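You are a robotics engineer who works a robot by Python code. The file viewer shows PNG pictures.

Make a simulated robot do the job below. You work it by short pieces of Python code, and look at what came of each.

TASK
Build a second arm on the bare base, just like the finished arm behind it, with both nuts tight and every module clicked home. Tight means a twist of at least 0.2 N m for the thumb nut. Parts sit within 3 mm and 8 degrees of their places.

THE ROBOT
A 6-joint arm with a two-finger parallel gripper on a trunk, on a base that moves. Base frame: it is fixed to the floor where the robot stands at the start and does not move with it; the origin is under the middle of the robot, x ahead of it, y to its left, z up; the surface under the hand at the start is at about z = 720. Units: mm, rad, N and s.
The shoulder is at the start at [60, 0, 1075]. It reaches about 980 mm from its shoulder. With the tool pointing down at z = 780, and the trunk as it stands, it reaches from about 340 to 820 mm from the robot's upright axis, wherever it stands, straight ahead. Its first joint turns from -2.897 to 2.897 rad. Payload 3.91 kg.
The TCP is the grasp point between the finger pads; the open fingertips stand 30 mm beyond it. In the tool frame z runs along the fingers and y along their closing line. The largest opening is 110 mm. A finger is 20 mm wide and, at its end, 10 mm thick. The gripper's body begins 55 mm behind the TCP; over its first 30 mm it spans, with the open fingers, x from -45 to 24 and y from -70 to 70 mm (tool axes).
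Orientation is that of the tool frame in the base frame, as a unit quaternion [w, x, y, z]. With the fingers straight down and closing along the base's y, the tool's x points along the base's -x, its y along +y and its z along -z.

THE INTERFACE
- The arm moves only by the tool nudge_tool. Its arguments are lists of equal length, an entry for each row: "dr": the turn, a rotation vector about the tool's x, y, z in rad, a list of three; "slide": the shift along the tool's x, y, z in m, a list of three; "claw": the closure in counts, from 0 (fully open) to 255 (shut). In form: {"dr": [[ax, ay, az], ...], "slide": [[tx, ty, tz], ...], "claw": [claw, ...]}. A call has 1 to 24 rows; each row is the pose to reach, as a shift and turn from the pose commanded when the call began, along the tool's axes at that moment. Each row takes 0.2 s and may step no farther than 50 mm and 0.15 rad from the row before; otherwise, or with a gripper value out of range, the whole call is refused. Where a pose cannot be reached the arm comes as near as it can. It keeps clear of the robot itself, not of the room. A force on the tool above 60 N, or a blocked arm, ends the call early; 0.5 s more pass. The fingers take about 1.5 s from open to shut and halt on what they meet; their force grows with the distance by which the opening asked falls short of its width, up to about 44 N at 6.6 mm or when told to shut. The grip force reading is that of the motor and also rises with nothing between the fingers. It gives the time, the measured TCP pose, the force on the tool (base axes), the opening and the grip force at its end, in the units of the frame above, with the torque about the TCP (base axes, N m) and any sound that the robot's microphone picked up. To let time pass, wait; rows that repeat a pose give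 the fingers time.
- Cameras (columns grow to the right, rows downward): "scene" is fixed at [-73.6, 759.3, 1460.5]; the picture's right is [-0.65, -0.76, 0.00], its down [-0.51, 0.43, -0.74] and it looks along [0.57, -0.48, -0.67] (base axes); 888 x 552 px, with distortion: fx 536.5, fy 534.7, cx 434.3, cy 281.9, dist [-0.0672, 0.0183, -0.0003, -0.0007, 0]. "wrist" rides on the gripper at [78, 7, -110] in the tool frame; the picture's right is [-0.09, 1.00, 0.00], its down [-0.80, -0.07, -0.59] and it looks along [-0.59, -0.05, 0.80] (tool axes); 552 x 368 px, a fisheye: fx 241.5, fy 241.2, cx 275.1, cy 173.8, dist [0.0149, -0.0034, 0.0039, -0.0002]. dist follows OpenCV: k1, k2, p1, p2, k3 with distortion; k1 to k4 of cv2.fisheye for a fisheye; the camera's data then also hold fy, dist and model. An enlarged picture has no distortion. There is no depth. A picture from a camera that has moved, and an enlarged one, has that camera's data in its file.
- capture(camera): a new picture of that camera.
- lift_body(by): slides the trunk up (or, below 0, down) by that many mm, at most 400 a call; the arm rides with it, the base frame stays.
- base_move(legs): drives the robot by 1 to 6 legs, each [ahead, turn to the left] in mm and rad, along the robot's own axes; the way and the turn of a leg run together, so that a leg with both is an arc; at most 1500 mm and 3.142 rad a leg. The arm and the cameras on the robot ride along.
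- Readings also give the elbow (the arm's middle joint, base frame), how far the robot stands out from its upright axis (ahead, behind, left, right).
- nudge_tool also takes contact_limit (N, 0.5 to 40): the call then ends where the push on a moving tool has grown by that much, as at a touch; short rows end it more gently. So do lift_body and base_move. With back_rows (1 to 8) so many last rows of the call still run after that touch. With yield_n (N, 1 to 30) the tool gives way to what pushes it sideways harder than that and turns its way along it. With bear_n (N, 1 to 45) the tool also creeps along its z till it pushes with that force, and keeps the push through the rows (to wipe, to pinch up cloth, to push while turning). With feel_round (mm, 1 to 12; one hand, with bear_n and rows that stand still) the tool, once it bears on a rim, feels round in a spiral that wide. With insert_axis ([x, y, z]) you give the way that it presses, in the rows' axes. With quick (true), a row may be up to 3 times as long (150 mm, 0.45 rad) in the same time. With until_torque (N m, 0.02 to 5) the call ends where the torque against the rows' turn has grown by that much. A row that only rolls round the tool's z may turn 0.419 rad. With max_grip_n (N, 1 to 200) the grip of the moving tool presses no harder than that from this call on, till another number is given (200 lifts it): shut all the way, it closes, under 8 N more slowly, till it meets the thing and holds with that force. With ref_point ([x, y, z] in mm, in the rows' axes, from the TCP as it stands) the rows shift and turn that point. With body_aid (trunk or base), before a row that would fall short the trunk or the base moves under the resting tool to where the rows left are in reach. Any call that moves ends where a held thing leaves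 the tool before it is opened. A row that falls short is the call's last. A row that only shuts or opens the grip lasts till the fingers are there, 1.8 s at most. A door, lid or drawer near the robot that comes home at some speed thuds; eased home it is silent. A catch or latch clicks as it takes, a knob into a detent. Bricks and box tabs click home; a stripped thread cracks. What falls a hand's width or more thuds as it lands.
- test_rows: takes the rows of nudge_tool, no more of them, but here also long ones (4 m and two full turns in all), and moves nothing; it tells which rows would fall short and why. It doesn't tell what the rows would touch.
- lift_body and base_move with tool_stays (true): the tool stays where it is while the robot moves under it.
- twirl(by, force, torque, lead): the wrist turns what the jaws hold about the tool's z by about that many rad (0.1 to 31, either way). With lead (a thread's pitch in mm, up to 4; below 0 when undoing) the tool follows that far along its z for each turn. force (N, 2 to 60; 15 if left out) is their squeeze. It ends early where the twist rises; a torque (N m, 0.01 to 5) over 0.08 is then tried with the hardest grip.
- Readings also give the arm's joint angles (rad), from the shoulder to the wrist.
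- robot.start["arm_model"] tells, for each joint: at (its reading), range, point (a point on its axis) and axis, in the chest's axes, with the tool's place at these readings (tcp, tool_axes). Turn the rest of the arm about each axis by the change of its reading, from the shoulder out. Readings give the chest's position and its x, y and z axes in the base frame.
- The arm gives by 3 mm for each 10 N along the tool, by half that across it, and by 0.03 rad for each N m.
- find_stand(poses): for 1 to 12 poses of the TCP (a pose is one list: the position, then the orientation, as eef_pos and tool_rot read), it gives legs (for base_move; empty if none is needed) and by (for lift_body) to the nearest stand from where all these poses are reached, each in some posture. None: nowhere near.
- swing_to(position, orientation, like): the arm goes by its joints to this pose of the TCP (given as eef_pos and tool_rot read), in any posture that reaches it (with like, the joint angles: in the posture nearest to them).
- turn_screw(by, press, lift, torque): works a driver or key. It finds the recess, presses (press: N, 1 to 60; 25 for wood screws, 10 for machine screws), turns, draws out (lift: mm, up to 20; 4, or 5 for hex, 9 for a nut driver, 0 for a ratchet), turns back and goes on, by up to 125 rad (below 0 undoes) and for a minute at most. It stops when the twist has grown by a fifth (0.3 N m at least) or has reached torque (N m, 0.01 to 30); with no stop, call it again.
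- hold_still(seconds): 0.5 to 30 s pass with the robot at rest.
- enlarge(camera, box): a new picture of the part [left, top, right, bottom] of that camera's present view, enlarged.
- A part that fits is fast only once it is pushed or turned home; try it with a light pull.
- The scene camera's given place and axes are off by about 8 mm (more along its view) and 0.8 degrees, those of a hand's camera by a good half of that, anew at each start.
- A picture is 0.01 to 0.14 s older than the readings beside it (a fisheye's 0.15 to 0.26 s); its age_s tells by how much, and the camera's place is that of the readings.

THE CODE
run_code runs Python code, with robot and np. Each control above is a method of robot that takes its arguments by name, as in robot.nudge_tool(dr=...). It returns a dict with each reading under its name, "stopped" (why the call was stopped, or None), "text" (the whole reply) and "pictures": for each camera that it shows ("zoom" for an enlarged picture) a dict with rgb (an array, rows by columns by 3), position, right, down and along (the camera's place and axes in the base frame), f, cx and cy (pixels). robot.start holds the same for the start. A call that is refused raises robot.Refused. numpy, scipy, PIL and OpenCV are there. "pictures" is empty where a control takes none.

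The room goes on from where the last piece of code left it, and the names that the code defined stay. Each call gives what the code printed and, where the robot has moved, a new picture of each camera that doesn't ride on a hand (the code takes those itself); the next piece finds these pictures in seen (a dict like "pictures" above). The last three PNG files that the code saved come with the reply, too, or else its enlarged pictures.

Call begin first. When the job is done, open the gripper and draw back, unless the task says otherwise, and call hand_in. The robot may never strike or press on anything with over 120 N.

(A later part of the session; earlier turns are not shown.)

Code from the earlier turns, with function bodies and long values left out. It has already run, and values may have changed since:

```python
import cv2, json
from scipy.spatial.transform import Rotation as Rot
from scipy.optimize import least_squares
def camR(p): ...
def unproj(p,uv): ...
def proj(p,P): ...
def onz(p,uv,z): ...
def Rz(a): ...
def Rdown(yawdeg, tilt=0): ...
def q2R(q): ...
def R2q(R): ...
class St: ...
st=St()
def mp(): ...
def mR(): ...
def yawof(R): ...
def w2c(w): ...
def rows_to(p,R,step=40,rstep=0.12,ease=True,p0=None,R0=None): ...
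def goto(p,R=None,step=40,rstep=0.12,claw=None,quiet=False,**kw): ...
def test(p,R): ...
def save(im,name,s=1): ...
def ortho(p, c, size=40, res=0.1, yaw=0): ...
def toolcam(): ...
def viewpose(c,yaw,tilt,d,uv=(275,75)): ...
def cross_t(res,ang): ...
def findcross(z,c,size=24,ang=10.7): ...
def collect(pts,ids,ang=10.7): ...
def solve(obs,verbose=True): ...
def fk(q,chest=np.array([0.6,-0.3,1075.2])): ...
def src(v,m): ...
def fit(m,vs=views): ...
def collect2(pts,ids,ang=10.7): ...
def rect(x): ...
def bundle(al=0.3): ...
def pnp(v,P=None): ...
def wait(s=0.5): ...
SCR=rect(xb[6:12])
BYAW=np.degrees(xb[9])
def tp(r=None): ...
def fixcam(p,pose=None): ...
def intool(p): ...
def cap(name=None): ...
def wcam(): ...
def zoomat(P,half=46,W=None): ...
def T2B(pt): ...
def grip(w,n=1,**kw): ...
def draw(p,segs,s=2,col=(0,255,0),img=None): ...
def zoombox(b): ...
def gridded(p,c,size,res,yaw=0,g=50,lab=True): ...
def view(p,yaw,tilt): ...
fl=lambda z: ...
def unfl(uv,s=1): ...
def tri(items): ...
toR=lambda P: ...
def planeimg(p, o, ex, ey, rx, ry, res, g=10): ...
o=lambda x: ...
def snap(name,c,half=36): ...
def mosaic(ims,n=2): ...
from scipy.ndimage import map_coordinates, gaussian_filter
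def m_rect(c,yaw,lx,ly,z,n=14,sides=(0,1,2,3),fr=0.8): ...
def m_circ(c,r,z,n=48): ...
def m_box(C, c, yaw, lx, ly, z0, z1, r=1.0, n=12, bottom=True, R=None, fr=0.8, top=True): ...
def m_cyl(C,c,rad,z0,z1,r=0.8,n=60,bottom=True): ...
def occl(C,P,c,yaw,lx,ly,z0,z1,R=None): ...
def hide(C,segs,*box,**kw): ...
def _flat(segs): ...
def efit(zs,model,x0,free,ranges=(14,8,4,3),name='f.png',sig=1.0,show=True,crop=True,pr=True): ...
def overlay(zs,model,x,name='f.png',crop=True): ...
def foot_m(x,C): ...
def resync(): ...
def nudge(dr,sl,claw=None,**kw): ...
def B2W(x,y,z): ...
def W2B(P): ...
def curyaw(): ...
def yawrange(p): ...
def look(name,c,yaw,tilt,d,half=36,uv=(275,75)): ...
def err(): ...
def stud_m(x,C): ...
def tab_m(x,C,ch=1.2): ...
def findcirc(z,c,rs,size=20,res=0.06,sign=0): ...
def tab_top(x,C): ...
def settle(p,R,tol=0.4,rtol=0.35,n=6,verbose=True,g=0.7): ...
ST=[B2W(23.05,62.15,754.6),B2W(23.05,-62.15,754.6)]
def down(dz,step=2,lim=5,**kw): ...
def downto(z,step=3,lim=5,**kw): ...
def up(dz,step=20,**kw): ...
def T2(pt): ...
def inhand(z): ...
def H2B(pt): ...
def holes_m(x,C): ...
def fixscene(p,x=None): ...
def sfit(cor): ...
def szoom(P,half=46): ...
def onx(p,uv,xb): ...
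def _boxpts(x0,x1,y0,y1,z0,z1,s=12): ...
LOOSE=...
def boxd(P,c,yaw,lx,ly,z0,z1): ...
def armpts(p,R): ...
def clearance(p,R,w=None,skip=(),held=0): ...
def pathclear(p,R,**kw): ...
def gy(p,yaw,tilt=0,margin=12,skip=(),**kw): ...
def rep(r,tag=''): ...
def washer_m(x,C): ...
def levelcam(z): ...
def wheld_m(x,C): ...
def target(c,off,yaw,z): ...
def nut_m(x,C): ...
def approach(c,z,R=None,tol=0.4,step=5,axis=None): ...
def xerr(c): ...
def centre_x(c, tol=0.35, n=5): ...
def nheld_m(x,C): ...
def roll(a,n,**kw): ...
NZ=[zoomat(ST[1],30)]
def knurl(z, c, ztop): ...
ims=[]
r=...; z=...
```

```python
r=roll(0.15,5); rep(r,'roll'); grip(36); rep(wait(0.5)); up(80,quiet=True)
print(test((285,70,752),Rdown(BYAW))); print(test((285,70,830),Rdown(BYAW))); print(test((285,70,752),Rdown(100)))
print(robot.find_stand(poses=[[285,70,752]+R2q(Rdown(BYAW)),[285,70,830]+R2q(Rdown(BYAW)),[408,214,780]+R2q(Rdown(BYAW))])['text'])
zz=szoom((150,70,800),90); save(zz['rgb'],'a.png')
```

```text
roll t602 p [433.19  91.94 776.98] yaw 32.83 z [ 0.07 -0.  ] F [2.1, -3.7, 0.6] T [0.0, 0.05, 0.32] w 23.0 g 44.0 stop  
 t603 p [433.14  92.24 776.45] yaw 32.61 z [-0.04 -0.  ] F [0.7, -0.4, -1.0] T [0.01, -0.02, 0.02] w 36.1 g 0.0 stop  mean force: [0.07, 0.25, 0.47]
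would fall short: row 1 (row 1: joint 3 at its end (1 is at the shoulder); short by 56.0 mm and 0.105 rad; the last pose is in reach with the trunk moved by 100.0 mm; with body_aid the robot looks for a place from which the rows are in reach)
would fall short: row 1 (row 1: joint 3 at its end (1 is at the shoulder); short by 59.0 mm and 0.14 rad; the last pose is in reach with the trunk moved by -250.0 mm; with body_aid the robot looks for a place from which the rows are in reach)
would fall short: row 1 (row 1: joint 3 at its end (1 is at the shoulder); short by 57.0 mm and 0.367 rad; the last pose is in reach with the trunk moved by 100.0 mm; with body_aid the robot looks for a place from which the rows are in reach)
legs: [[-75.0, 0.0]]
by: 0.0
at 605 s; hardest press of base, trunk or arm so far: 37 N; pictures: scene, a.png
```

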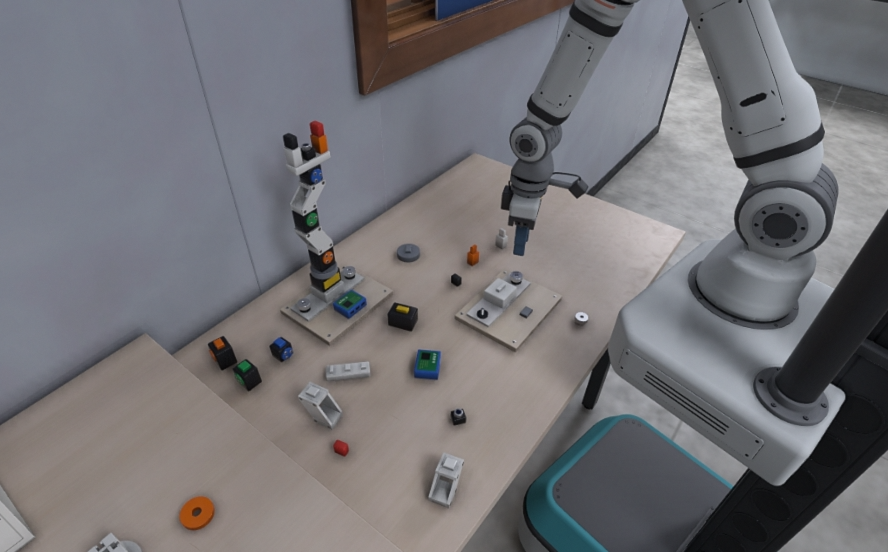

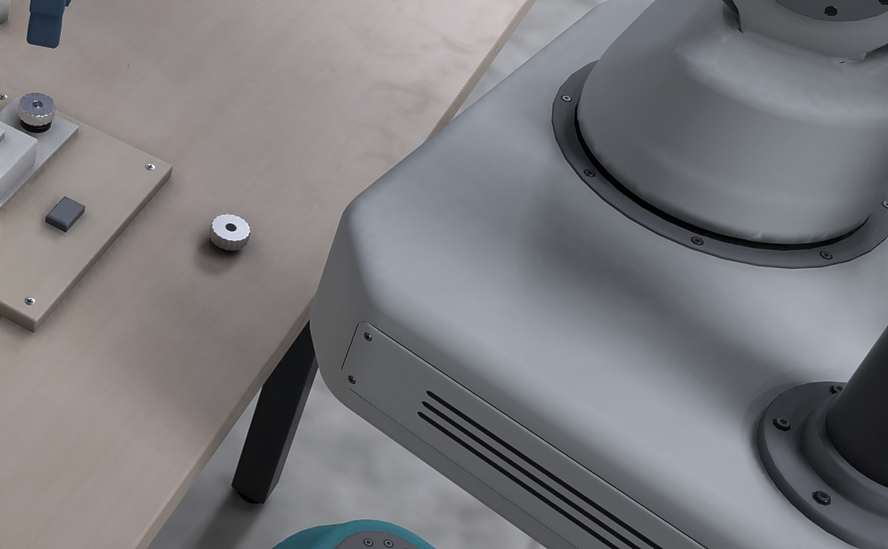

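```python
def lift(by,**kw):
    r=robot.lift_body(by=by,**kw); st.last=r; wait(0.6); resync(); rep(r,'lift'); print(st.last['chest position'],st.last['trunk travel left (down, up)'])
lift(105)
gy((400,100,830),104,0,claw=w2c(38))
for p in [(285,70,790),(285,70,775),(285,70,752),(320,80,800)]: print(p,test(p,Rdown(104)))
gy((320,80,800),104,0,step=20)
gy((285,70,778),104,0,step=10); wait(0.6)
z=snap('nut2',(285,70,728),28)
s,r_,P=findcirc(z,(285,70,732.1),[12.2,12.5],44,0.1); print(s,r_,P)
xn=efit([z],nut_m,dict(x=P[0],y=P[1],z=732.1,r=12.5,ri=3.5,h=8.5),'x y r',ranges=(12,8,5))
```

```text
lift t607 p [431.83  92.48 960.99] yaw 32.03 z [ 0.39 -0.28] F [0.4, 0.1, 0.5] T [0.0, -0.01, 0.02] w 36.1 g 0.1 stop  
[0.1, -0.1, 1178.7] [-605.0, 5.0]
goto t611 p [399.47 100.2  829.92] yaw 104.28 z [-0.13  0.23] F [-0.4, -1.1, 0.4] T [0.02, 0.0, 0.0] w 38.0 g 0.2 stop  
(285, 70, 790) every row is in reach
(285, 70, 775) every row is in reach
(285, 70, 752) every row is in reach
(320, 80, 800) every row is in reach
goto t612 p [320.62  81.14 800.79] yaw 104.14 z [0.02 0.2 ] F [-0.7, 1.3, 0.5] T [-0.01, -0.01, 0.0] w 38.0 g 0.1 stop  
goto t614 p [285.37  70.82 778.26] yaw 104.12 z [-0.04  0.19] F [-0.6, 0.9, -0.2] T [0.01, 0.02, 0.01] w 38.0 g 0.1 stop  
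0.459336 12.5 [281.05  66.45 732.1 ]
{'x': 281.01, 'y': 66.57, 'z': 732.1, 'r': 12.36, 'ri': 3.5, 'h': 8.5} med px 0.76 n 84
at 615 s; hardest press of base, trunk or arm so far: 37 N; pictures: scene, f.png
```

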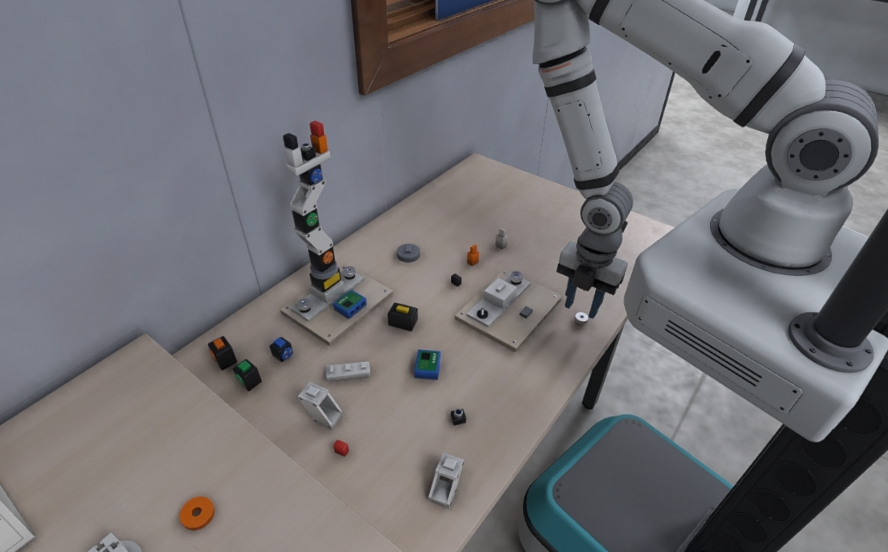

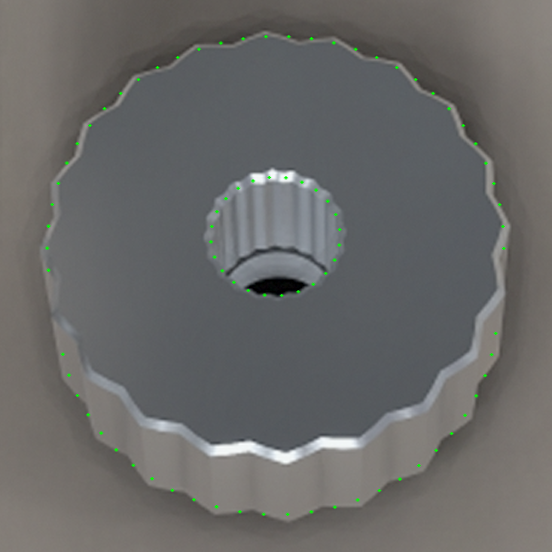

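```python
st.corr=np.zeros(3); st.cyaw=0.0
def tp(r=None):
    r=st.last if r is None else r
    p,R=fk(r['joint angles'],chest=np.zeros(3))
    A=np.array(r['chest axes']).T; U,_,Vt=np.linalg.svd(A); A=Rz(st.cyaw)@U@Vt
    return A@(p-[1.0,-0.3,1.5])+np.array(r['chest position'])+st.corr,A@R
D=[]
for d in [(4,0,0),(0,4,0),(-4,0,0),(0,-4,0),(3,3,3),(-3,-3,-3),(0,0,4),(-2,-2,-4)]:
    goto(st.p+d,quiet=True); wait(0.5); D.append(mp()-tp()[0]); print(D[-1],st.last['chest position'])
print(np.mean(D,0)-[0.39,0.11,0.88],np.std(D,0))
```

```text
[ 2.1  -0.7   1.95] [0.1, -0.1, 1178.7]
[ 0.33 -0.67  0.62] [0.1, -0.1, 1178.7]
[1.72 0.2  0.79] [0.1, -0.0, 1178.7]
[1.09 0.38 1.45] [0.0, -0.1, 1178.7]
[1.85 0.53 1.93] [0.1, -0.1, 1178.7]
[ 2.88 -1.06  1.61] [0.0, -0.0, 1178.7]
[ 0.98 -0.28  1.22] [0.1, -0.1, 1178.7]
[0.1  0.02 3.6 ] [0.0, -0.1, 1178.7]
[ 0.99 -0.31  0.77] [0.87 0.53 0.87]
at 623 s; hardest press of base, trunk or arm so far: 37 N; pictures: scene
```

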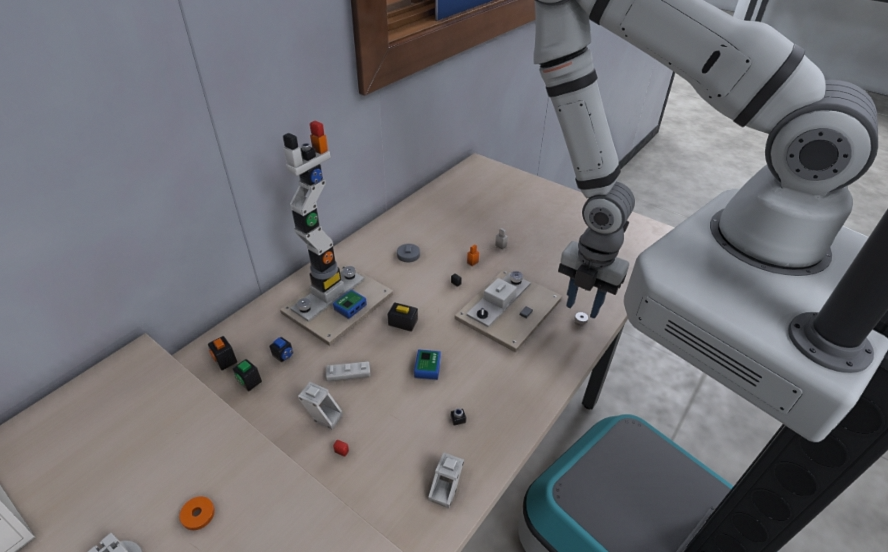

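```python
def setcorr(d):
    st.corr=st.corr+np.array(d); st.p=st.p+np.array(d)
setcorr([0.7,-0.25,1.2]); LOOSE.pop('nut2')
z=snap('nut2',(282,67,728),28)
xn=efit([z],nut_m,dict(x=281.7,y=66.8,z=732.1,r=12.5,ri=3.5,h=8.5),'x y r',ranges=(12,8,5),show=False)
c=(xn['x'],xn['y'])
approach(c,768); r=downto(746,step=1,lim=3); rep(wait(0.5),'table'); goto([st.p[0],st.p[1],752],quiet=True); wait(0.5); centre_x(c)
rep(grip(0,max_grip_n=25),'grip'); rep(wait(0.5)); GP=tp()
up(4,step=2,quiet=True); up(22,step=10,quiet=True); gy((330,90,810),104,0,step=15); wait(0.6)
z=levelcam(zoomat(H2B((0,0,-22)),28))
xh=efit([z],nheld_m,dict(x=0,y=0,r=12.5,ri=3.5,z=732.1-GP[0][2],h=8.5),'x y r',ranges=(25,15,8,5),crop=False)
```

```text
{'x': 281.77, 'y': 66.73, 'z': 732.1, 'r': 12.46, 'ri': 3.5, 'h': 8.5} med px 0.46 n 84
goto t630 p [281.39  67.64 749.25] yaw 104.22 z [-0.15  0.17] F [-0.3, -0.9, 0.4] T [-0.06, 0.0, 0.0] w 38.0 g 0.0 stop stopped in row 23: the force on the tool changed by as much as was asked; the commanded po 
table t631 p [281.39  67.64 749.25] yaw 104.22 z [-0.15  0.17] F [-1.0, -0.6, 1.0] T [-0.01, -0.01, -0.02] w 38.0 g 0.0 stop  mean force: [-0.64, -0.94, 1.08]
centred 0 [-0.24  0.21]
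grip t633 p [282.08  67.84 752.1 ] yaw 104.23 z [-0.04  0.2 ] F [0.0, 0.0, 1.1] T [-0.01, 0.01, 0.0] w 23.8 g 25.8 stop  mean force: [-0.07, 0.27, 0.56]
 t634 p [282.08  67.84 752.1 ] yaw 104.23 z [-0.04  0.2 ] F [-0.2, 0.1, 0.3] T [-0.03, 0.01, 0.01] w 23.7 g 25.9 stop  mean force: [0.1, -0.01, 0.58]
goto t638 p [329.85  89.2  810.09] yaw 103.68 z [-0.16  0.17] F [-0.8, 0.4, -0.2] T [-0.02, 0.0, -0.02] w 23.7 g 25.9 stop  
{'x': -1.11, 'y': 0.09, 'r': 12.49, 'ri': 3.5, 'z': np.float64(-20.0), 'h': 8.5} med px 1.16 n 53
at 639 s; hardest press of base, trunk or arm so far: 37 N; pictures: scene, f.png
```

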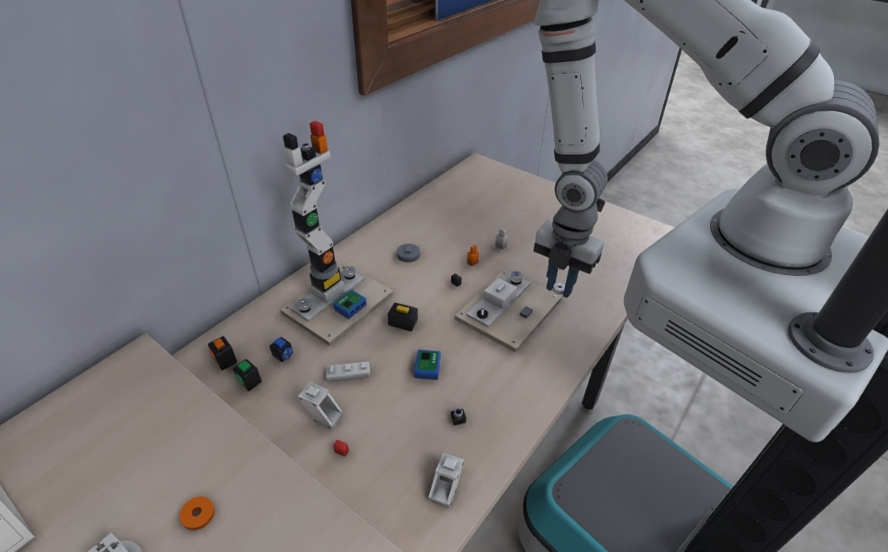

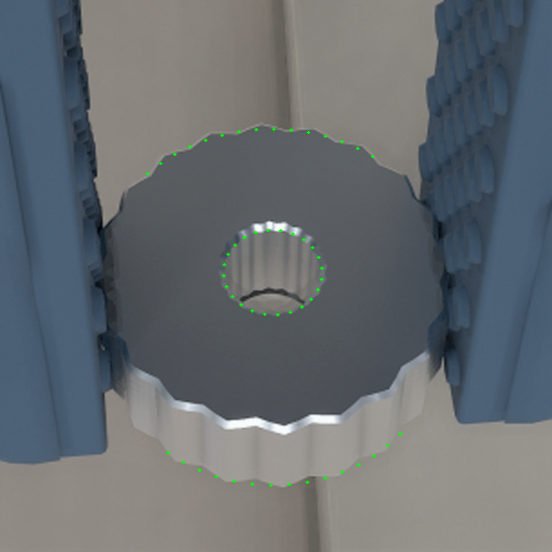

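```python
def screwcheck(ks=range(4)):
    out=[]
    for k in ks:
        u,v=proj(wcam(),SCR[k])[0]
        if not(15<u<537 and 2<v<200): continue
        zz=zoomat(SCR[k],30); P,mx=findcross(zz,SCR[k],16,BYAW)
        if mx>0.7: out.append((k,P-SCR[k]))
    print('screws',out); return out
NY=178
tg=target(ST[0],(xh['x'],xh['y']),NY,792)
gy(tg+[0,0,35],NY,0,quiet=True); wait(0.6); screwcheck(); goto(tg,step=10,quiet=True); wait(0.5)
settle(tg,Rdown(NY,0),tol=0.5,rtol=0.5); screwcheck()
r=downto(776,step=0.7,lim=4); rep(wait(0.5)); print(tp()[0]-tg,'bottom',tp()[0][2]-33.4)
z=zoomat(ST[0],30); save(fl(z),'a.png'); save(szoom(ST[0],14)['rgb'],'b.png')
```

```text
screws [(0, array([-0.12, -0.28,  0.  ])), (1, array([-0.28, -0.04,  0.  ])), (2, array([0.04, 0.04, 0.  ])), (3, array([ 0.12, -0.2 ,  0.  ]))]
settled 4 [ 0.11  0.14 -0.04] [ 0.09  0.15 -0.13]
screws [(0, array([ 0.28, -0.52,  0.  ])), (2, array([ 0.76, -0.04,  0.  ])), (3, array([ 0.68, -0.68,  0.  ]))]
goto t653 p [407.4  213.64 779.48] yaw 178.19 z [ 0.14 -0.06] F [0.1, 0.0, -0.4] T [0.05, -0.04, -0.01] w 23.7 g 26.1 stop stopped in row 21: the force on the tool changed by as much as was asked; the commanded po 
 t653 p [407.62 213.96 779.35] yaw 178.14 z [0.27 0.04] F [1.1, 2.8, 1.5] T [0.04, 0.02, 0.0] w 23.7 g 25.4 stop  mean force: [0.76, 1.21, 1.26]
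[  0.28  -0.02 -12.65] bottom 745.9486802671394
at 653 s; hardest press of base, trunk or arm so far: 37 N; pictures: scene, a.png, b.png
```

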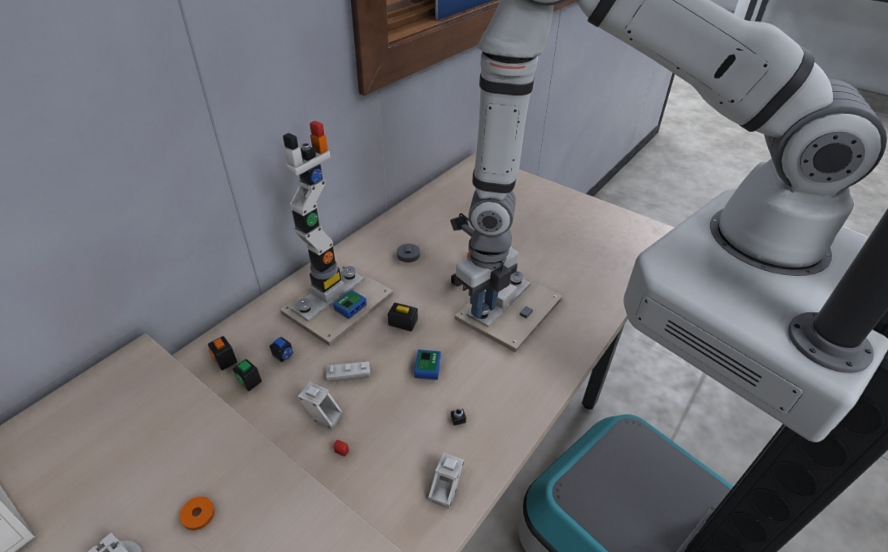

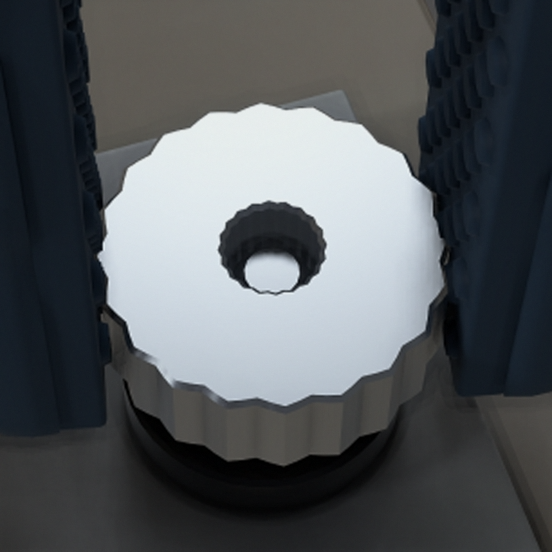

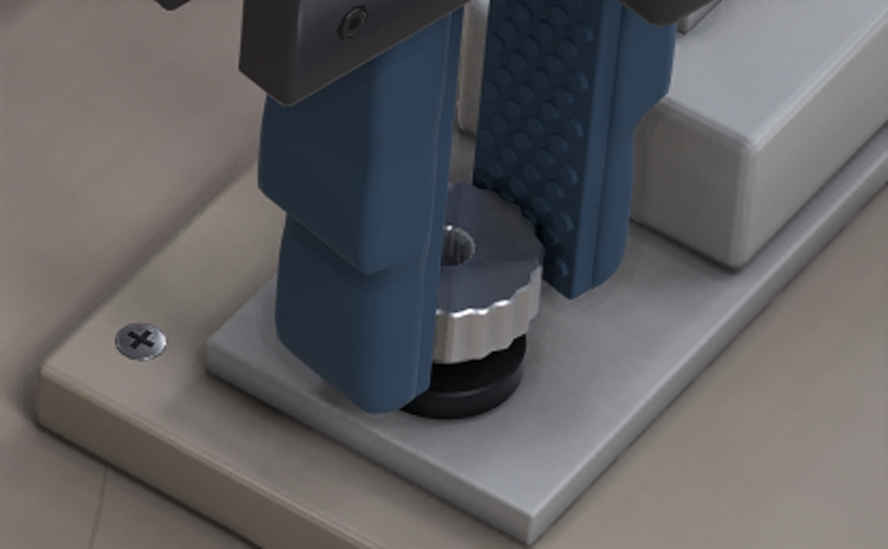

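```python
for k in range(2):
    r=roll(2.5,12,bear_n=3,until_torque=0.15,ref_point=[1.1,0.09,0]); rep(r,'roll'); print(curyaw(),'bottom',tp()[0][2]-33.4)
    if r['stopped']: break
def regrip(c,z,yaw):
    grip(33,max_grip_n=200)
    y0=curyaw(); n=int(np.ceil(abs(yaw-y0)/120))
    for i in range(n): goto([c[0],c[1],z],Rdown(y0+(yaw-y0)*(i+1)/n),rstep=0.15,quiet=True)
    wait(0.5); settle([c[0],c[1],z],Rdown(yaw),tol=0.6,rtol=0.6,verbose=False)
    r=grip(0); rep(r,'grip')
done=False
for s in range(5):
    regrip(ST[0],777.5-0.5*s,178)
    for k in range(4):
        r=nudge([[0,0,1.25*(i+1)/8] for i in range(8)],[[0,0,0.0002*(i+1)/8] for i in range(8)],until_torque=0.2); print('  ',r['force'],r['wrist_torque'],r['stopped'],round(tp()[0][2],1),round(curyaw()))
        if r['stopped'] or r['wrist_torque'][2]>0.2: done=True; break
    if done: break
wait(0.5); z=zoomat(ST[0],30); save(fl(z),'a.png')
```

```text
roll t656 p [409.68 213.99 778.6 ] yaw 35.02 z [0.3  0.49] F [3.0, 3.4, 0.8] T [-0.06, -0.18, 0.05] w 23.7 g 25.6 stop  
35.01554310807597 bottom 745.1958892664384
roll t659 p [409.03 212.86 778.68] yaw -108.11 z [0.41 0.26] F [0.9, 1.0, 3.9] T [0.04, -0.03, 0.02] w 23.7 g 25.7 stop  
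-108.11456342858536 bottom 745.278443797097
grip t673 p [408.34 214.37 778.78] yaw 177.79 z [ 0.05 -0.12] F [-0.5, -0.6, -0.5] T [-0.02, -0.01, -0.01] w 23.3 g 43.5 stop  mean force: [-0.03, -0.84, -0.02]
   [0.2, 3.0, -0.1] [0.06, -0.08, 0.05] None 778.8 107
   [5.4, 2.1, 1.0] [0.03, -0.07, 0.01] None 778.5 35
   [6.6, 3.9, 0.8] [-0.18, -0.09, 0.01] None 778.0 -37
   [3.1, -4.2, 0.1] [-0.16, -0.07, 0.0] None 777.4 -108
grip t701 p [408.73 216.88 797.75] yaw 176.42 z [1.16 0.36] F [-0.4, 0.1, 0.5] T [0.0, 0.04, 0.03] w 0.0 g 33.6 stop  mean force: [0.16, 0.07, -0.14]
   [0.7, 0.0, 0.2] [-0.01, 0.03, -0.01] None 799.9 199
   [0.3, 0.9, -0.3] [0.02, 0.01, -0.01] None 802.6 127
   [-1.1, -0.2, -0.1] [0.02, 0.01, 0.02] None 805.0 56
   [-0.7, -0.4, -0.2] [0.02, 0.02, 0.02] None 807.5 -16
grip t729 p [408.67 231.23 818.44] yaw 177.34 z [-3.49  0.77] F [-0.4, -0.1, -0.7] T [0.03, 0.01, 0.0] w 0.0 g 33.9 stop  mean force: [0.06, 0.08, -0.07]
   [-0.1, 0.0, 0.4] [0.01, -0.03, -0.01] None 818.3 -160
   [0.1, 0.1, 0.0] [-0.02, -0.01, 0.0] None 817.3 -232
   [1.0, 0.6, -0.1] [-0.01, -0.03, 0.01] None 817.3 -303
   [0.6, -0.1, 0.2] [-0.02, 0.02, 0.02] None 817.2 -15
grip t752 p [405.46 215.9  815.61] yaw 177.98 z [-0.09  0.82] F [0.2, 0.4, 0.1] T [0.01, 0.0, 0.0] w 0.1 g 34.3 stop  mean force: [0.01, 0.09, -0.14]
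   [0.6, -0.4, -0.8] [-0.02, -0.01, -0.01] None 814.6 69
   [0.0, -1.1, 0.0] [-0.02, 0.0, -0.01] None 815.6 -4
   [-0.5, -0.2, -0.4] [-0.01, 0.02, -0.01] None 813.5 -75
   [0.2, -0.2, -0.1] [0.02, -0.05, 0.05] None 813.0 -147
grip t778 p [414.98 206.86 811.07] yaw 178.96 z [0.91 0.99] F [0.8, 0.2, 0.0] T [0.01, -0.02, 0.02] w 0.1 g 34.0 stop  mean force: [0.25, -0.06, -0.02]
   [-0.3, 0.4, 0.4] [0.02, 0.0, -0.01] None 810.6 43
   [-0.7, -0.2, 0.3] [0.0, 0.03, 0.02] None 812.4 -29
   [0.9, -0.2, -0.1] [0.0, 0.0, -0.03] None 814.1 -101
   [0.9, 0.7, 0.1] [0.02, 0.01, -0.04] None 816.7 -172
at 786 s; hardest press of base, trunk or arm so far: 37 N; pictures: scene, a.png
```

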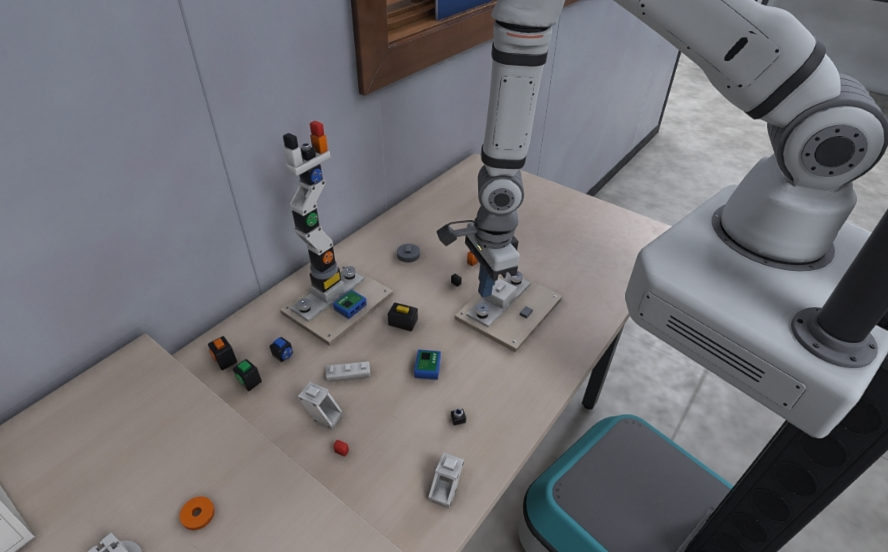

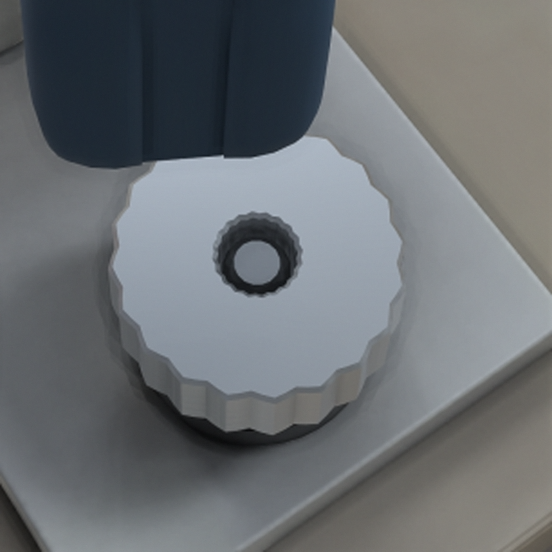

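```python
print(st.last['text']); print('cmd est',st.p,yawof(st.R),'true',tp()[0],yawof(tp()[1]),tp()[1][:,2])
save(szoom(B2W(10,0,750),36)['rgb'],'a.png')
```

```text
clock: 786.0
eef_pos: [414.7, 206.3, 816.8]
tool_rot: [0.002, 0.807, 0.59, 0.021]
force: [0.4, -0.1, -0.5]
mean force: [-0.07, -0.12, -0.39]
wrist_torque: [0.01, -0.01, -0.01]
width: 0.1
grip_force: 34.3
joint angles: [-0.527, 0.948, 0.0, 2.154, -0.288, -0.002, 2.695]
elbow: [359.1, 173.7, 1388.4]
trunk travel left (down, up): [-612.0, -3.0]
robot x, y, heading: [1.2, 2.8, 0.006]
stands out: [472.0, 260.0, 302.0, 263.0]
chest position: [0.7, 0.1, 1186.5]
chest axes: [[1.0, 0.0, -0.0001], [0.0, 1.0, -0.0001], [0.0001, 0.0001, 1.0]]
hardest press of base, trunk or arm so far: 37 N
stops so far: 1
cmd est [399.72 184.08 773.95] -172.41691952322324 true [412.75 205.41 815.92] -107.73584293171326 [ 0.04  0.02 -1.  ]
at 786 s; hardest press of base, trunk or arm so far: 37 N; pictures: a.png
```

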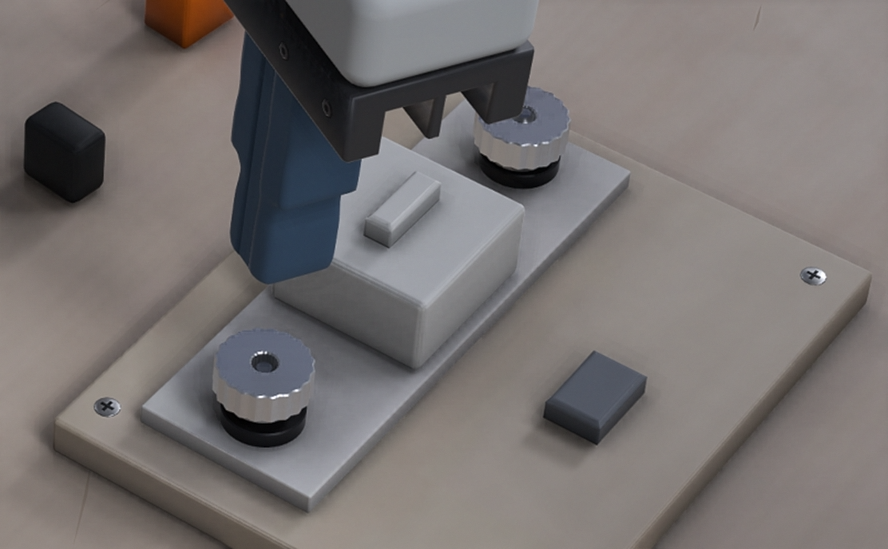

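```python
class Drift(Exception): pass
def nudge(dr,sl,claw=None,**kw):
    if claw is None: claw=st.claw
    cl=[int(claw)]*len(dr) if np.isscalar(claw) else [int(c) for c in claw]
    r=robot.nudge_tool(dr=dr,slide=sl,claw=cl,**kw)
    st.claw=cl[-1]; st.last=r
    if 'out of reach' in r['text'] or 'short by' in r['text']:
        resync(); print(r['text']); raise Drift('short')
    if r['stopped'] or any(k in kw for k in('bear_n','yield_n','body_aid','ref_point')):
        resync()
    else:
        st.p=st.p+st.R@np.array(sl[-1])*1000; st.R=st.R@Rot.from_rotvec(dr[-1]).as_matrix()
        P,R=tp(); F=np.linalg.norm(r['force'])
        if np.linalg.norm(P-st.p)>5+0.35*F or np.degrees(np.linalg.norm(Rot.from_matrix(R@st.R.T).as_rotvec()))>3:
            print(r['text'],st.p); resync(); raise Drift('drift')
    if abs(r['joint angles'][5])<0.08: print('NEAR SINGULAR',r['joint angles'])
    return r
resync()
r=robot.lift_body(by=-10,tool_stays=True); st.last=r; resync(); rep(r); print(r['joint angles'])
r=up(50,step=10); print(r['joint angles'])
r=up(110,step=20); print(r['joint angles'])
lift(1045-st.last['chest position'][2])
gy((410,200,860),0,0,claw=w2c(33)); wait(0.6); print(st.last['joint angles'])
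```

```text
t789 p [412.78 205.36 816.21] yaw -107.74 z [2.17 1.22] F [-0.2, -0.2, 1.5] T [-0.01, -0.02, 0.01] w 0.1 g 34.2 stop  
[-0.527, 0.934, 0.0, 2.161, -0.239, 0.003, 2.646]
goto t791 p [411.61 204.9  867.68] yaw -107.73 z [1.93 1.17] F [-0.5, -0.5, -0.3] T [0.01, 0.01, -0.01] w 0.1 g 34.1 stop  
[-0.527, 0.796, 0.0, 2.213, 0.007, 0.093, 2.4]
goto t793 p [412.01 205.19 978.35] yaw -107.61 z [2.03 1.23] F [0.0, 0.3, 0.6] T [0.02, -0.01, 0.02] w 0.1 g 33.9 stop  
[-0.527, 0.506, 0.0, 2.257, 0.002, 0.337, 2.403]
lift t796 p [411.98 204.67 841.14] yaw -107.73 z [2.13 1.28] F [-1.1, 0.0, -0.6] T [-0.01, 0.02, 0.0] w 0.1 g 33.4 stop  
[-0.5, 0.1, 1043.6] [-469.0, 141.0]
goto t800 p [409.64 201.1  859.54] yaw -0.10 z [0.24 0.2 ] F [0.2, -0.6, 0.6] T [0.01, -0.02, 0.02] w 33.3 g 0.1 stop  
[-0.52, 0.466, 0.0, 2.241, 0.002, 0.429, 0.522]
at 801 s; hardest press of base, trunk or arm so far: 37 N; pictures: scene
```

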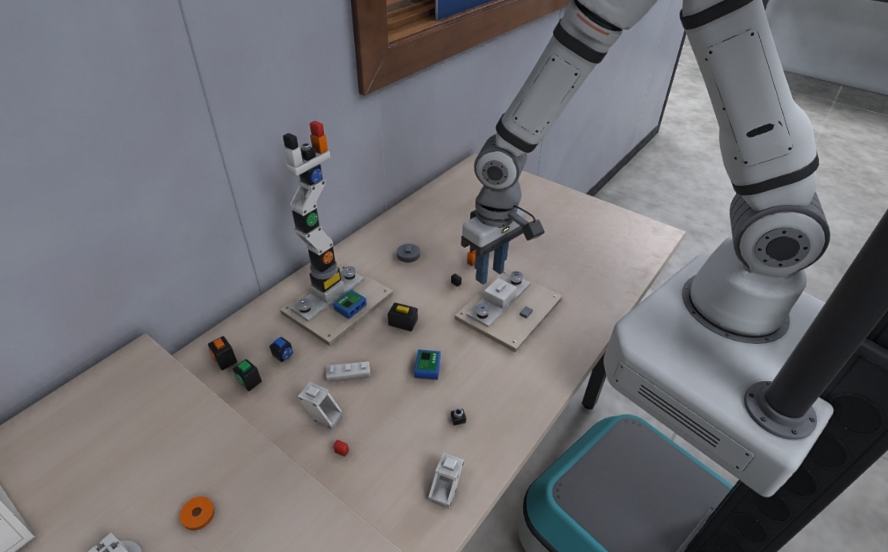

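```python
def regview():
    out=[]
    for k in range(4):
        u,v=proj(wcam(),SCR[k])[0]
        if not(15<u<537 and 2<v<200): continue
        zz=zoomat(SCR[k],30); P,mx=findcross(zz,SCR[k],24,BYAW)
        if mx>0.7: out.append((k,zz['position'].copy(),unproj(zz,proj(zz,P))[0]))
    return out
def regsolve(O,yaw=False):
    c=np.array(st.last['chest position'])+st.corr
    def res(x):
        out=[]
        for k,C,d in O:
            Q=Rz(x[3]); C2=Q@(C-c)+c+x[:3]; v=SCR[k]-C2; out+=list((v/np.linalg.norm(v)-Q@d)*250)
        return np.r_[out,x[3]*(1 if yaw else 1e5)]
    s=least_squares(res,np.zeros(4),x_scale=[1,1,1,0.002]); print('reg',s.x[:3],np.degrees(s.x[3]),'rms',np.sqrt(np.mean(s.fun**2)*3),len(O))
    st.corr=st.corr+s.x[:3]; st.cyaw+=s.x[3]; st.p=Rz(s.x[3])@(st.p-c)+c+s.x[:3]; st.R=Rz(s.x[3])@st.R
O=[]
for p,y in[((410,160,870),0),((420,150,850),BYAW+90),((385,150,860),BYAW+170),((400,130,880),BYAW+60),((430,150,840),BYAW)]:
    gy(p,y,0,quiet=True); wait(0.6); O+=regview()
regsolve(O); print(st.corr)
gy((ST[0][0],ST[0][1],815),178,0,quiet=True); goto((ST[0][0],ST[0][1],790),step=10,quiet=True); wait(0.5)
r=downto(777,step=2,lim=4); wait(0.5); print(st.last['joint angles'])
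settle([ST[0][0],ST[0][1],777],Rdown(178),tol=0.6,rtol=0.6)
z=zoomat(ST[0],30); save(fl(z),'a.png')
```

```text
reg [ 0.76 -0.02 -0.25] 1.307885477655639e-07 rms 0.3791545206056099 18
[ 1.46 -0.27  0.95]
goto t829 p [408.39 214.24 776.52] yaw 177.82 z [ 0.21 -0.19] F [0.2, -0.8, -0.2] T [0.03, -0.01, 0.01] w 33.3 g 0.1 stop  
[-0.553, 0.679, 0.0, 2.213, -0.019, 0.248, -2.532]
settled 0 [ 0.05 -0.32  0.46] [0.18 0.21 0.18]
at 829 s; hardest press of base, trunk or arm so far: 37 N; pictures: scene, a.png
```

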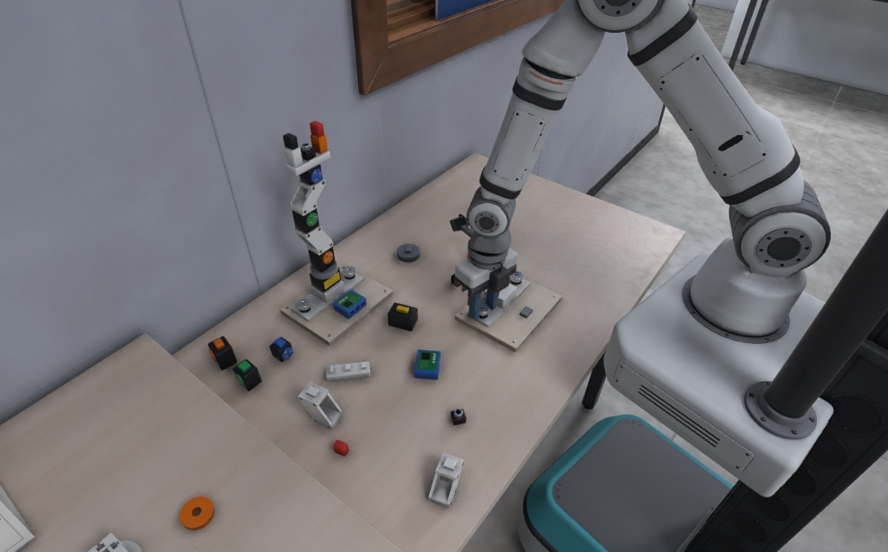

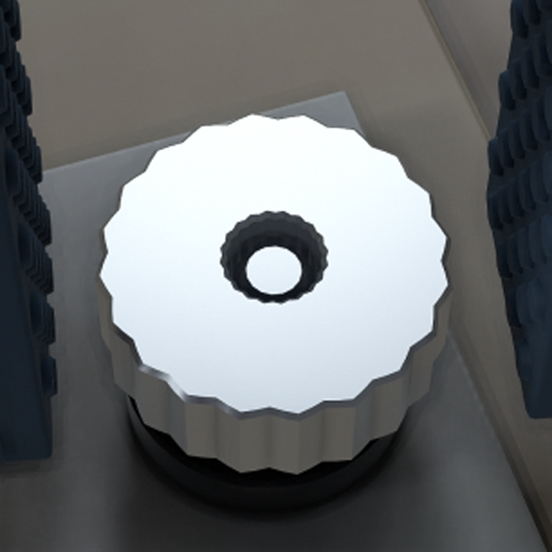

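```python
done=False
for s in range(4):
    if s: regrip(ST[0],776.7-0.5*s,178)
    else: rep(grip(0),'grip')
    assert 22<st.last['width']<26
    for k in range(4):
        r=nudge([[0,0,1.25*(i+1)/8] for i in range(8)],[[0,0,0.0002*(i+1)/8] for i in range(8)],until_torque=0.2); print('  ',r['force'],r['wrist_torque'],r['stopped'],tp()[0],round(curyaw()))
        if r['stopped'] or r['wrist_torque'][2]>0.2: done=True; break
    if done: break
wait(0.5); z=zoomat(ST[0],30); save(fl(z),'a.png')
```

```text
grip t830 p [409.39 214.6  776.82] yaw 178.33 z [ 0.32 -0.14] F [-0.8, -2.2, 0.0] T [-0.03, 0.0, 0.0] w 23.2 g 43.8 stop  mean force: [-0.06, -0.46, -0.25]
   [4.0, -1.8, 1.0] [0.03, 0.02, 0.02] None [408.99 214.5  775.99] 106
   [2.9, -1.0, 0.8] [-0.02, 0.05, 0.02] None [409.1  214.31 775.96] 35
   [3.3, -1.4, 0.0] [-0.02, 0.02, 0.05] None [409.53 214.03 775.99] -37
   [2.0, -3.8, 0.0] [0.04, -0.03, 0.04] None [409.06 213.89 775.68] -108
grip t854 p [408.53 213.91 776.52] yaw 178.14 z [0.07 0.04] F [-0.3, -0.7, 0.0] T [-0.01, 0.0, 0.01] w 23.2 g 44.2 stop  mean force: [0.06, 0.23, 0.26]
   [1.7, 2.5, 0.8] [-0.03, 0.06, 0.03] None [408.49 214.52 775.87] 106
   [1.8, 1.5, 0.6] [0.0, 0.02, 0.07] None [409.69 214.58 776.38] 35
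   [2.7, -3.4, 0.0] [0.02, 0.01, 0.06] None [410.01 213.58 775.85] -37
   [2.5, -3.1, 1.8] [-0.01, 0.02, 0.03] None [409.4  213.54 775.64] -108
grip t874 p [407.06 213.96 776.37] yaw 177.96 z [-0.   -0.04] F [-3.0, -0.7, -0.6] T [0.0, 0.05, -0.06] w 23.4 g 43.8 stop  mean force: [-0.85, -0.09, 0.15]
   [0.1, 6.7, 0.4] [0.02, 0.1, -0.01] None [407.74 215.75 775.09] 106
   [4.1, -1.3, -0.2] [0.1, -0.08, 0.01] None [411.19 214.24 775.55] 35
   [5.4, -2.3, -0.5] [-0.2, -0.14, 0.07] None [410.48 212.49 775.16] -37
   [2.3, -3.5, -0.1] [-0.04, 0.02, 0.21] None [409.37 212.13 775.29] -108
at 883 s; hardest press of base, trunk or arm so far: 37 N; pictures: scene, a.png
```

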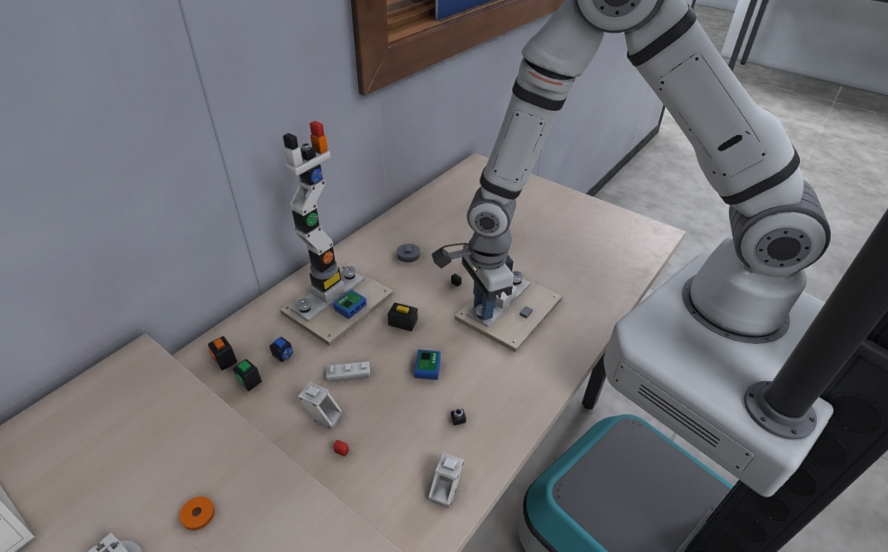

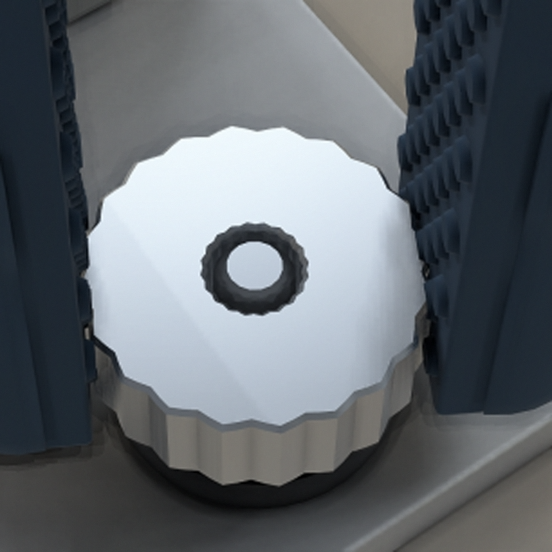

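```python
regrip(ST[0],775.5,60)
ims=[]
for k in range(6):
    r=roll(0.15,5); print(r['force'],r['wrist_torque'],r['stopped'],[l for l in r['text'].split('\n') if 'sound' in l or 'heard' in l]); wait(0.5)
    z=zoomat(ST[0],30); ims.append(gridded(z,(ST[0][0],ST[0][1],754.8),32,0.09,0,5))
    if abs(r['wrist_torque'][2])>0.45: break
save(mosaic(ims,3),'a.png')
```

```text
grip t892 p [409.35 213.   775.24] yaw 59.98 z [ 0.09 -0.  ] F [4.2, -3.5, 0.0] T [0.0, -0.06, 0.07] w 23.5 g 44.0 stop  mean force: [1.62, -1.85, 0.18]
[4.7, -0.7, -0.8] [0.01, 0.0, 0.18] None []
[5.6, 1.6, 1.0] [0.05, -0.03, 0.24] None []
[3.2, -0.9, -0.1] [-0.04, -0.03, 0.23] None []
[3.0, -1.4, 0.4] [0.05, -0.12, 0.23] None []
[4.2, -1.1, 0.3] [0.05, -0.07, 0.24] None []
[5.9, -3.0, -0.2] [-0.19, -0.17, 0.21] None []
at 903 s; hardest press of base, trunk or arm so far: 37 N; pictures: scene, a.png
```

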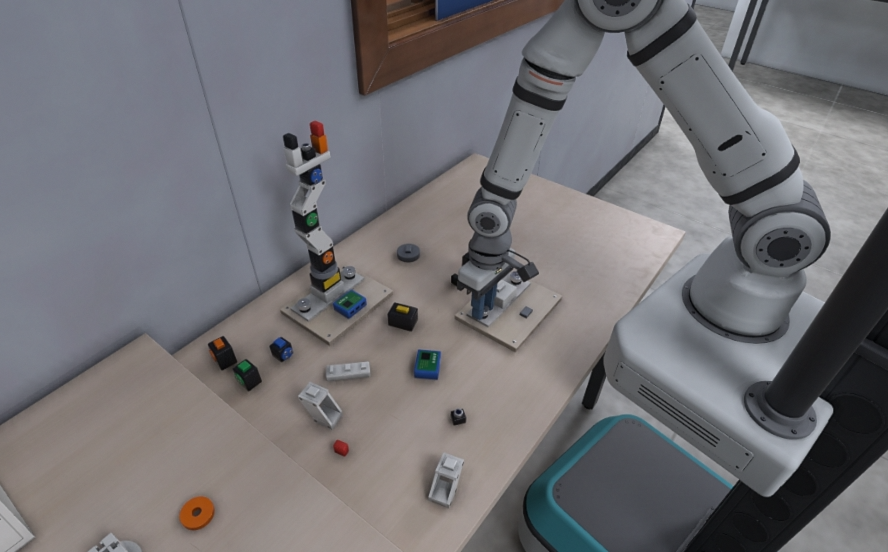

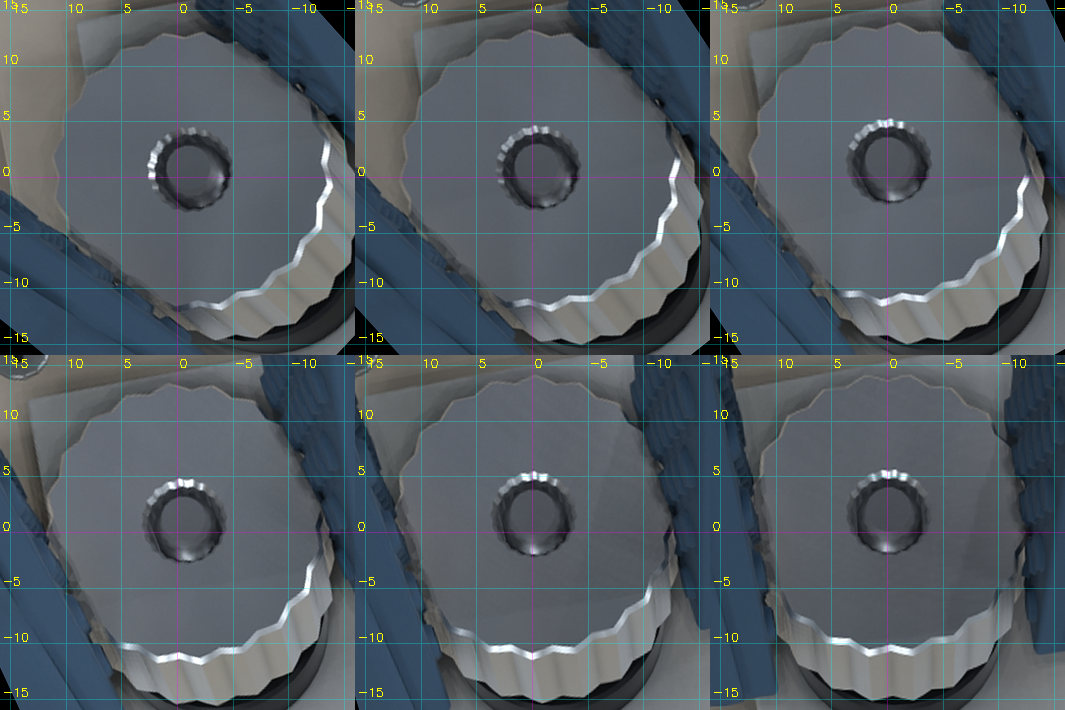

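```python
ims=[]
for k in range(9):
    r=roll(0.2,6); print(r['force'],r['wrist_torque'],r['stopped'],round(curyaw())); wait(0.5)
    z=levelcam(zoomat(ST[0],30)); ims.append(gridded(z,(0,0,754.8-tp()[0][2]),32,0.09,0,5))
    if abs(r['wrist_torque'][2])>0.38: break
save(mosaic(ims,3),'a.png')
```

```text
[4.5, -0.1, 0.1] [-0.04, -0.04, 0.24] None -3
[4.3, -4.7, 0.4] [0.02, -0.13, 0.25] None -14
[2.9, 0.7, 0.4] [-0.11, -0.1, 0.35] None -26
[0.9, 3.6, 0.6] [0.0, -0.05, 0.3] None -37
[2.0, 3.0, -0.5] [-0.06, 0.09, 0.29] None -49
[0.1, 4.6, 0.9] [0.23, -0.16, 0.29] None -60
[6.4, 0.7, 0.2] [-0.01, 0.02, 0.3] None -72
[3.5, -1.4, 0.2] [0.01, -0.16, 0.34] None -83
[4.7, 0.1, 0.2] [-0.03, 0.03, 0.15] None -95
at 921 s; hardest press of base, trunk or arm so far: 37 N; pictures: scene, a.png
```

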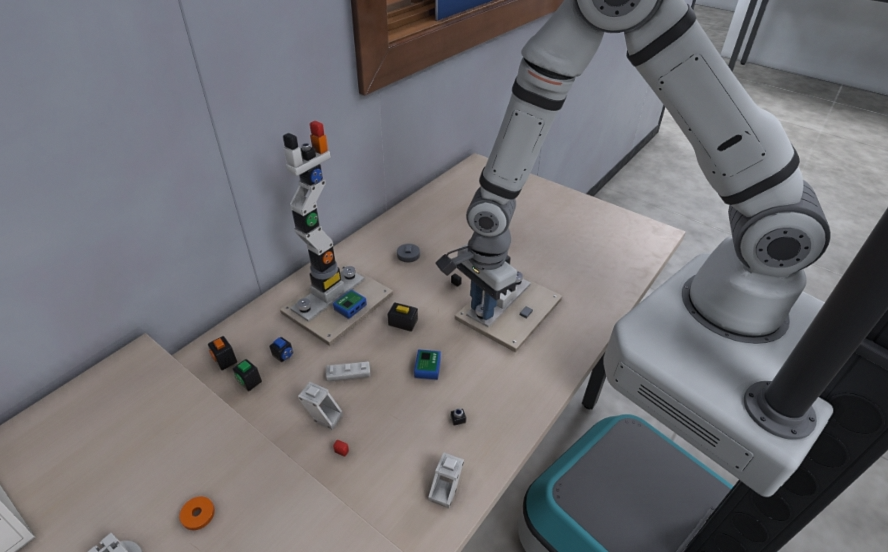

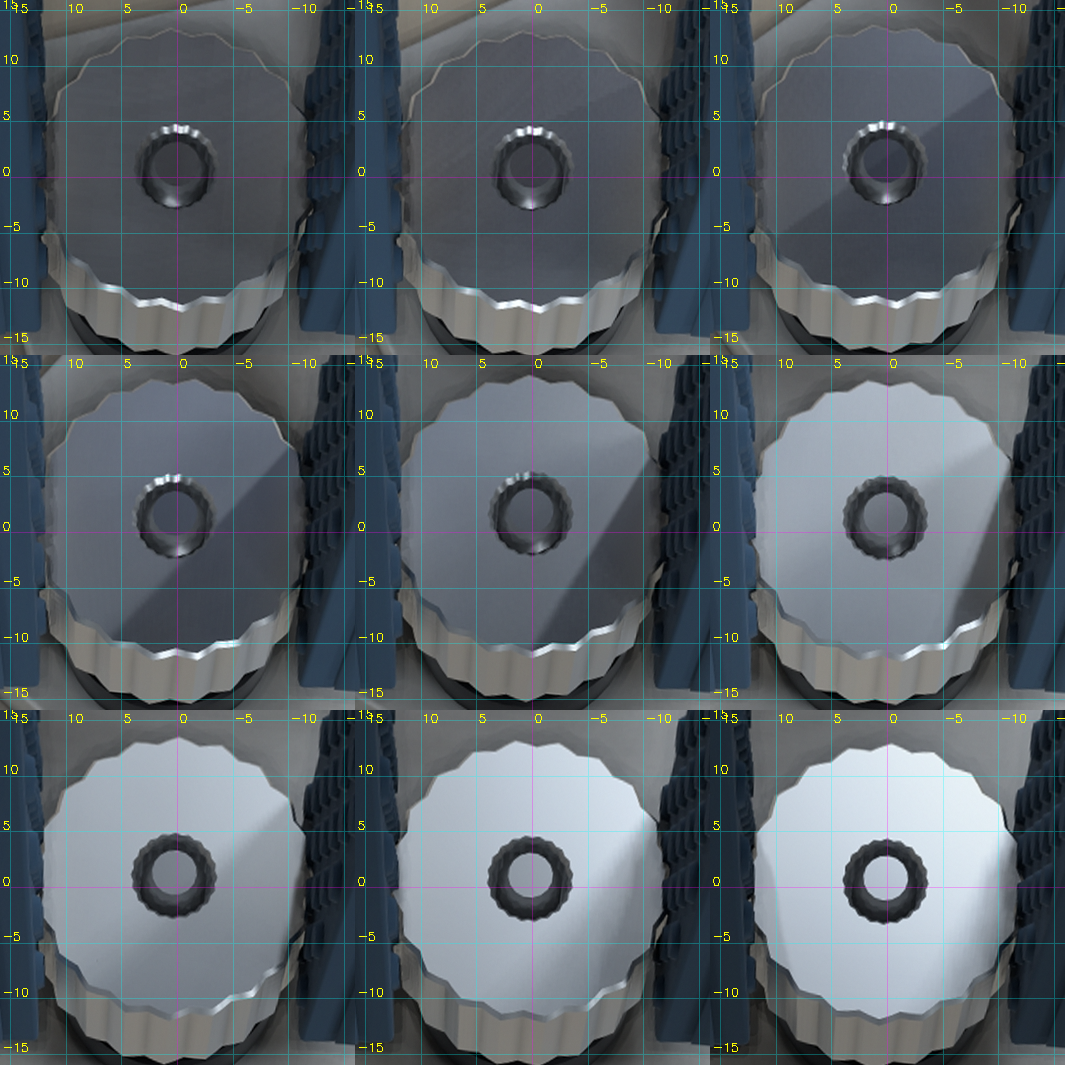

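```python
for k in range(2):
    r=roll(0.12,4); rep(r)
grip(36); wait(0.5); up(80,quiet=True)
gy(B2W(60,0,850),BYAW,0,claw=w2c(70),quiet=True); wait(0.6)
FT=B2W(23.5,0.3,765)
z=snap('foottab',FT,40); screwcheck()
save(szoom(B2W(10,0,750),36)['rgb'],'a.png'); save(gridded(z,B2W(23,0,765.5),64,0.07,BYAW,5),'b.png')
```

```text
t922 p [409.57 213.66 775.35] yaw -100.69 z [0.49 0.06] F [5.2, 1.5, -0.7] T [0.05, -0.07, 0.27] w 23.5 g 43.9 stop  
 t923 p [409.57 213.86 775.42] yaw -107.62 z [0.51 0.14] F [6.0, 1.1, 0.1] T [0.0, -0.01, 0.29] w 23.2 g 43.7 stop  
screws [(2, array([ 0.52, -0.44,  0.  ])), (3, array([ 0.76, -0.52,  0.  ]))]
at 932 s; hardest press of base, trunk or arm so far: 37 N; pictures: scene, a.png, b.png
```

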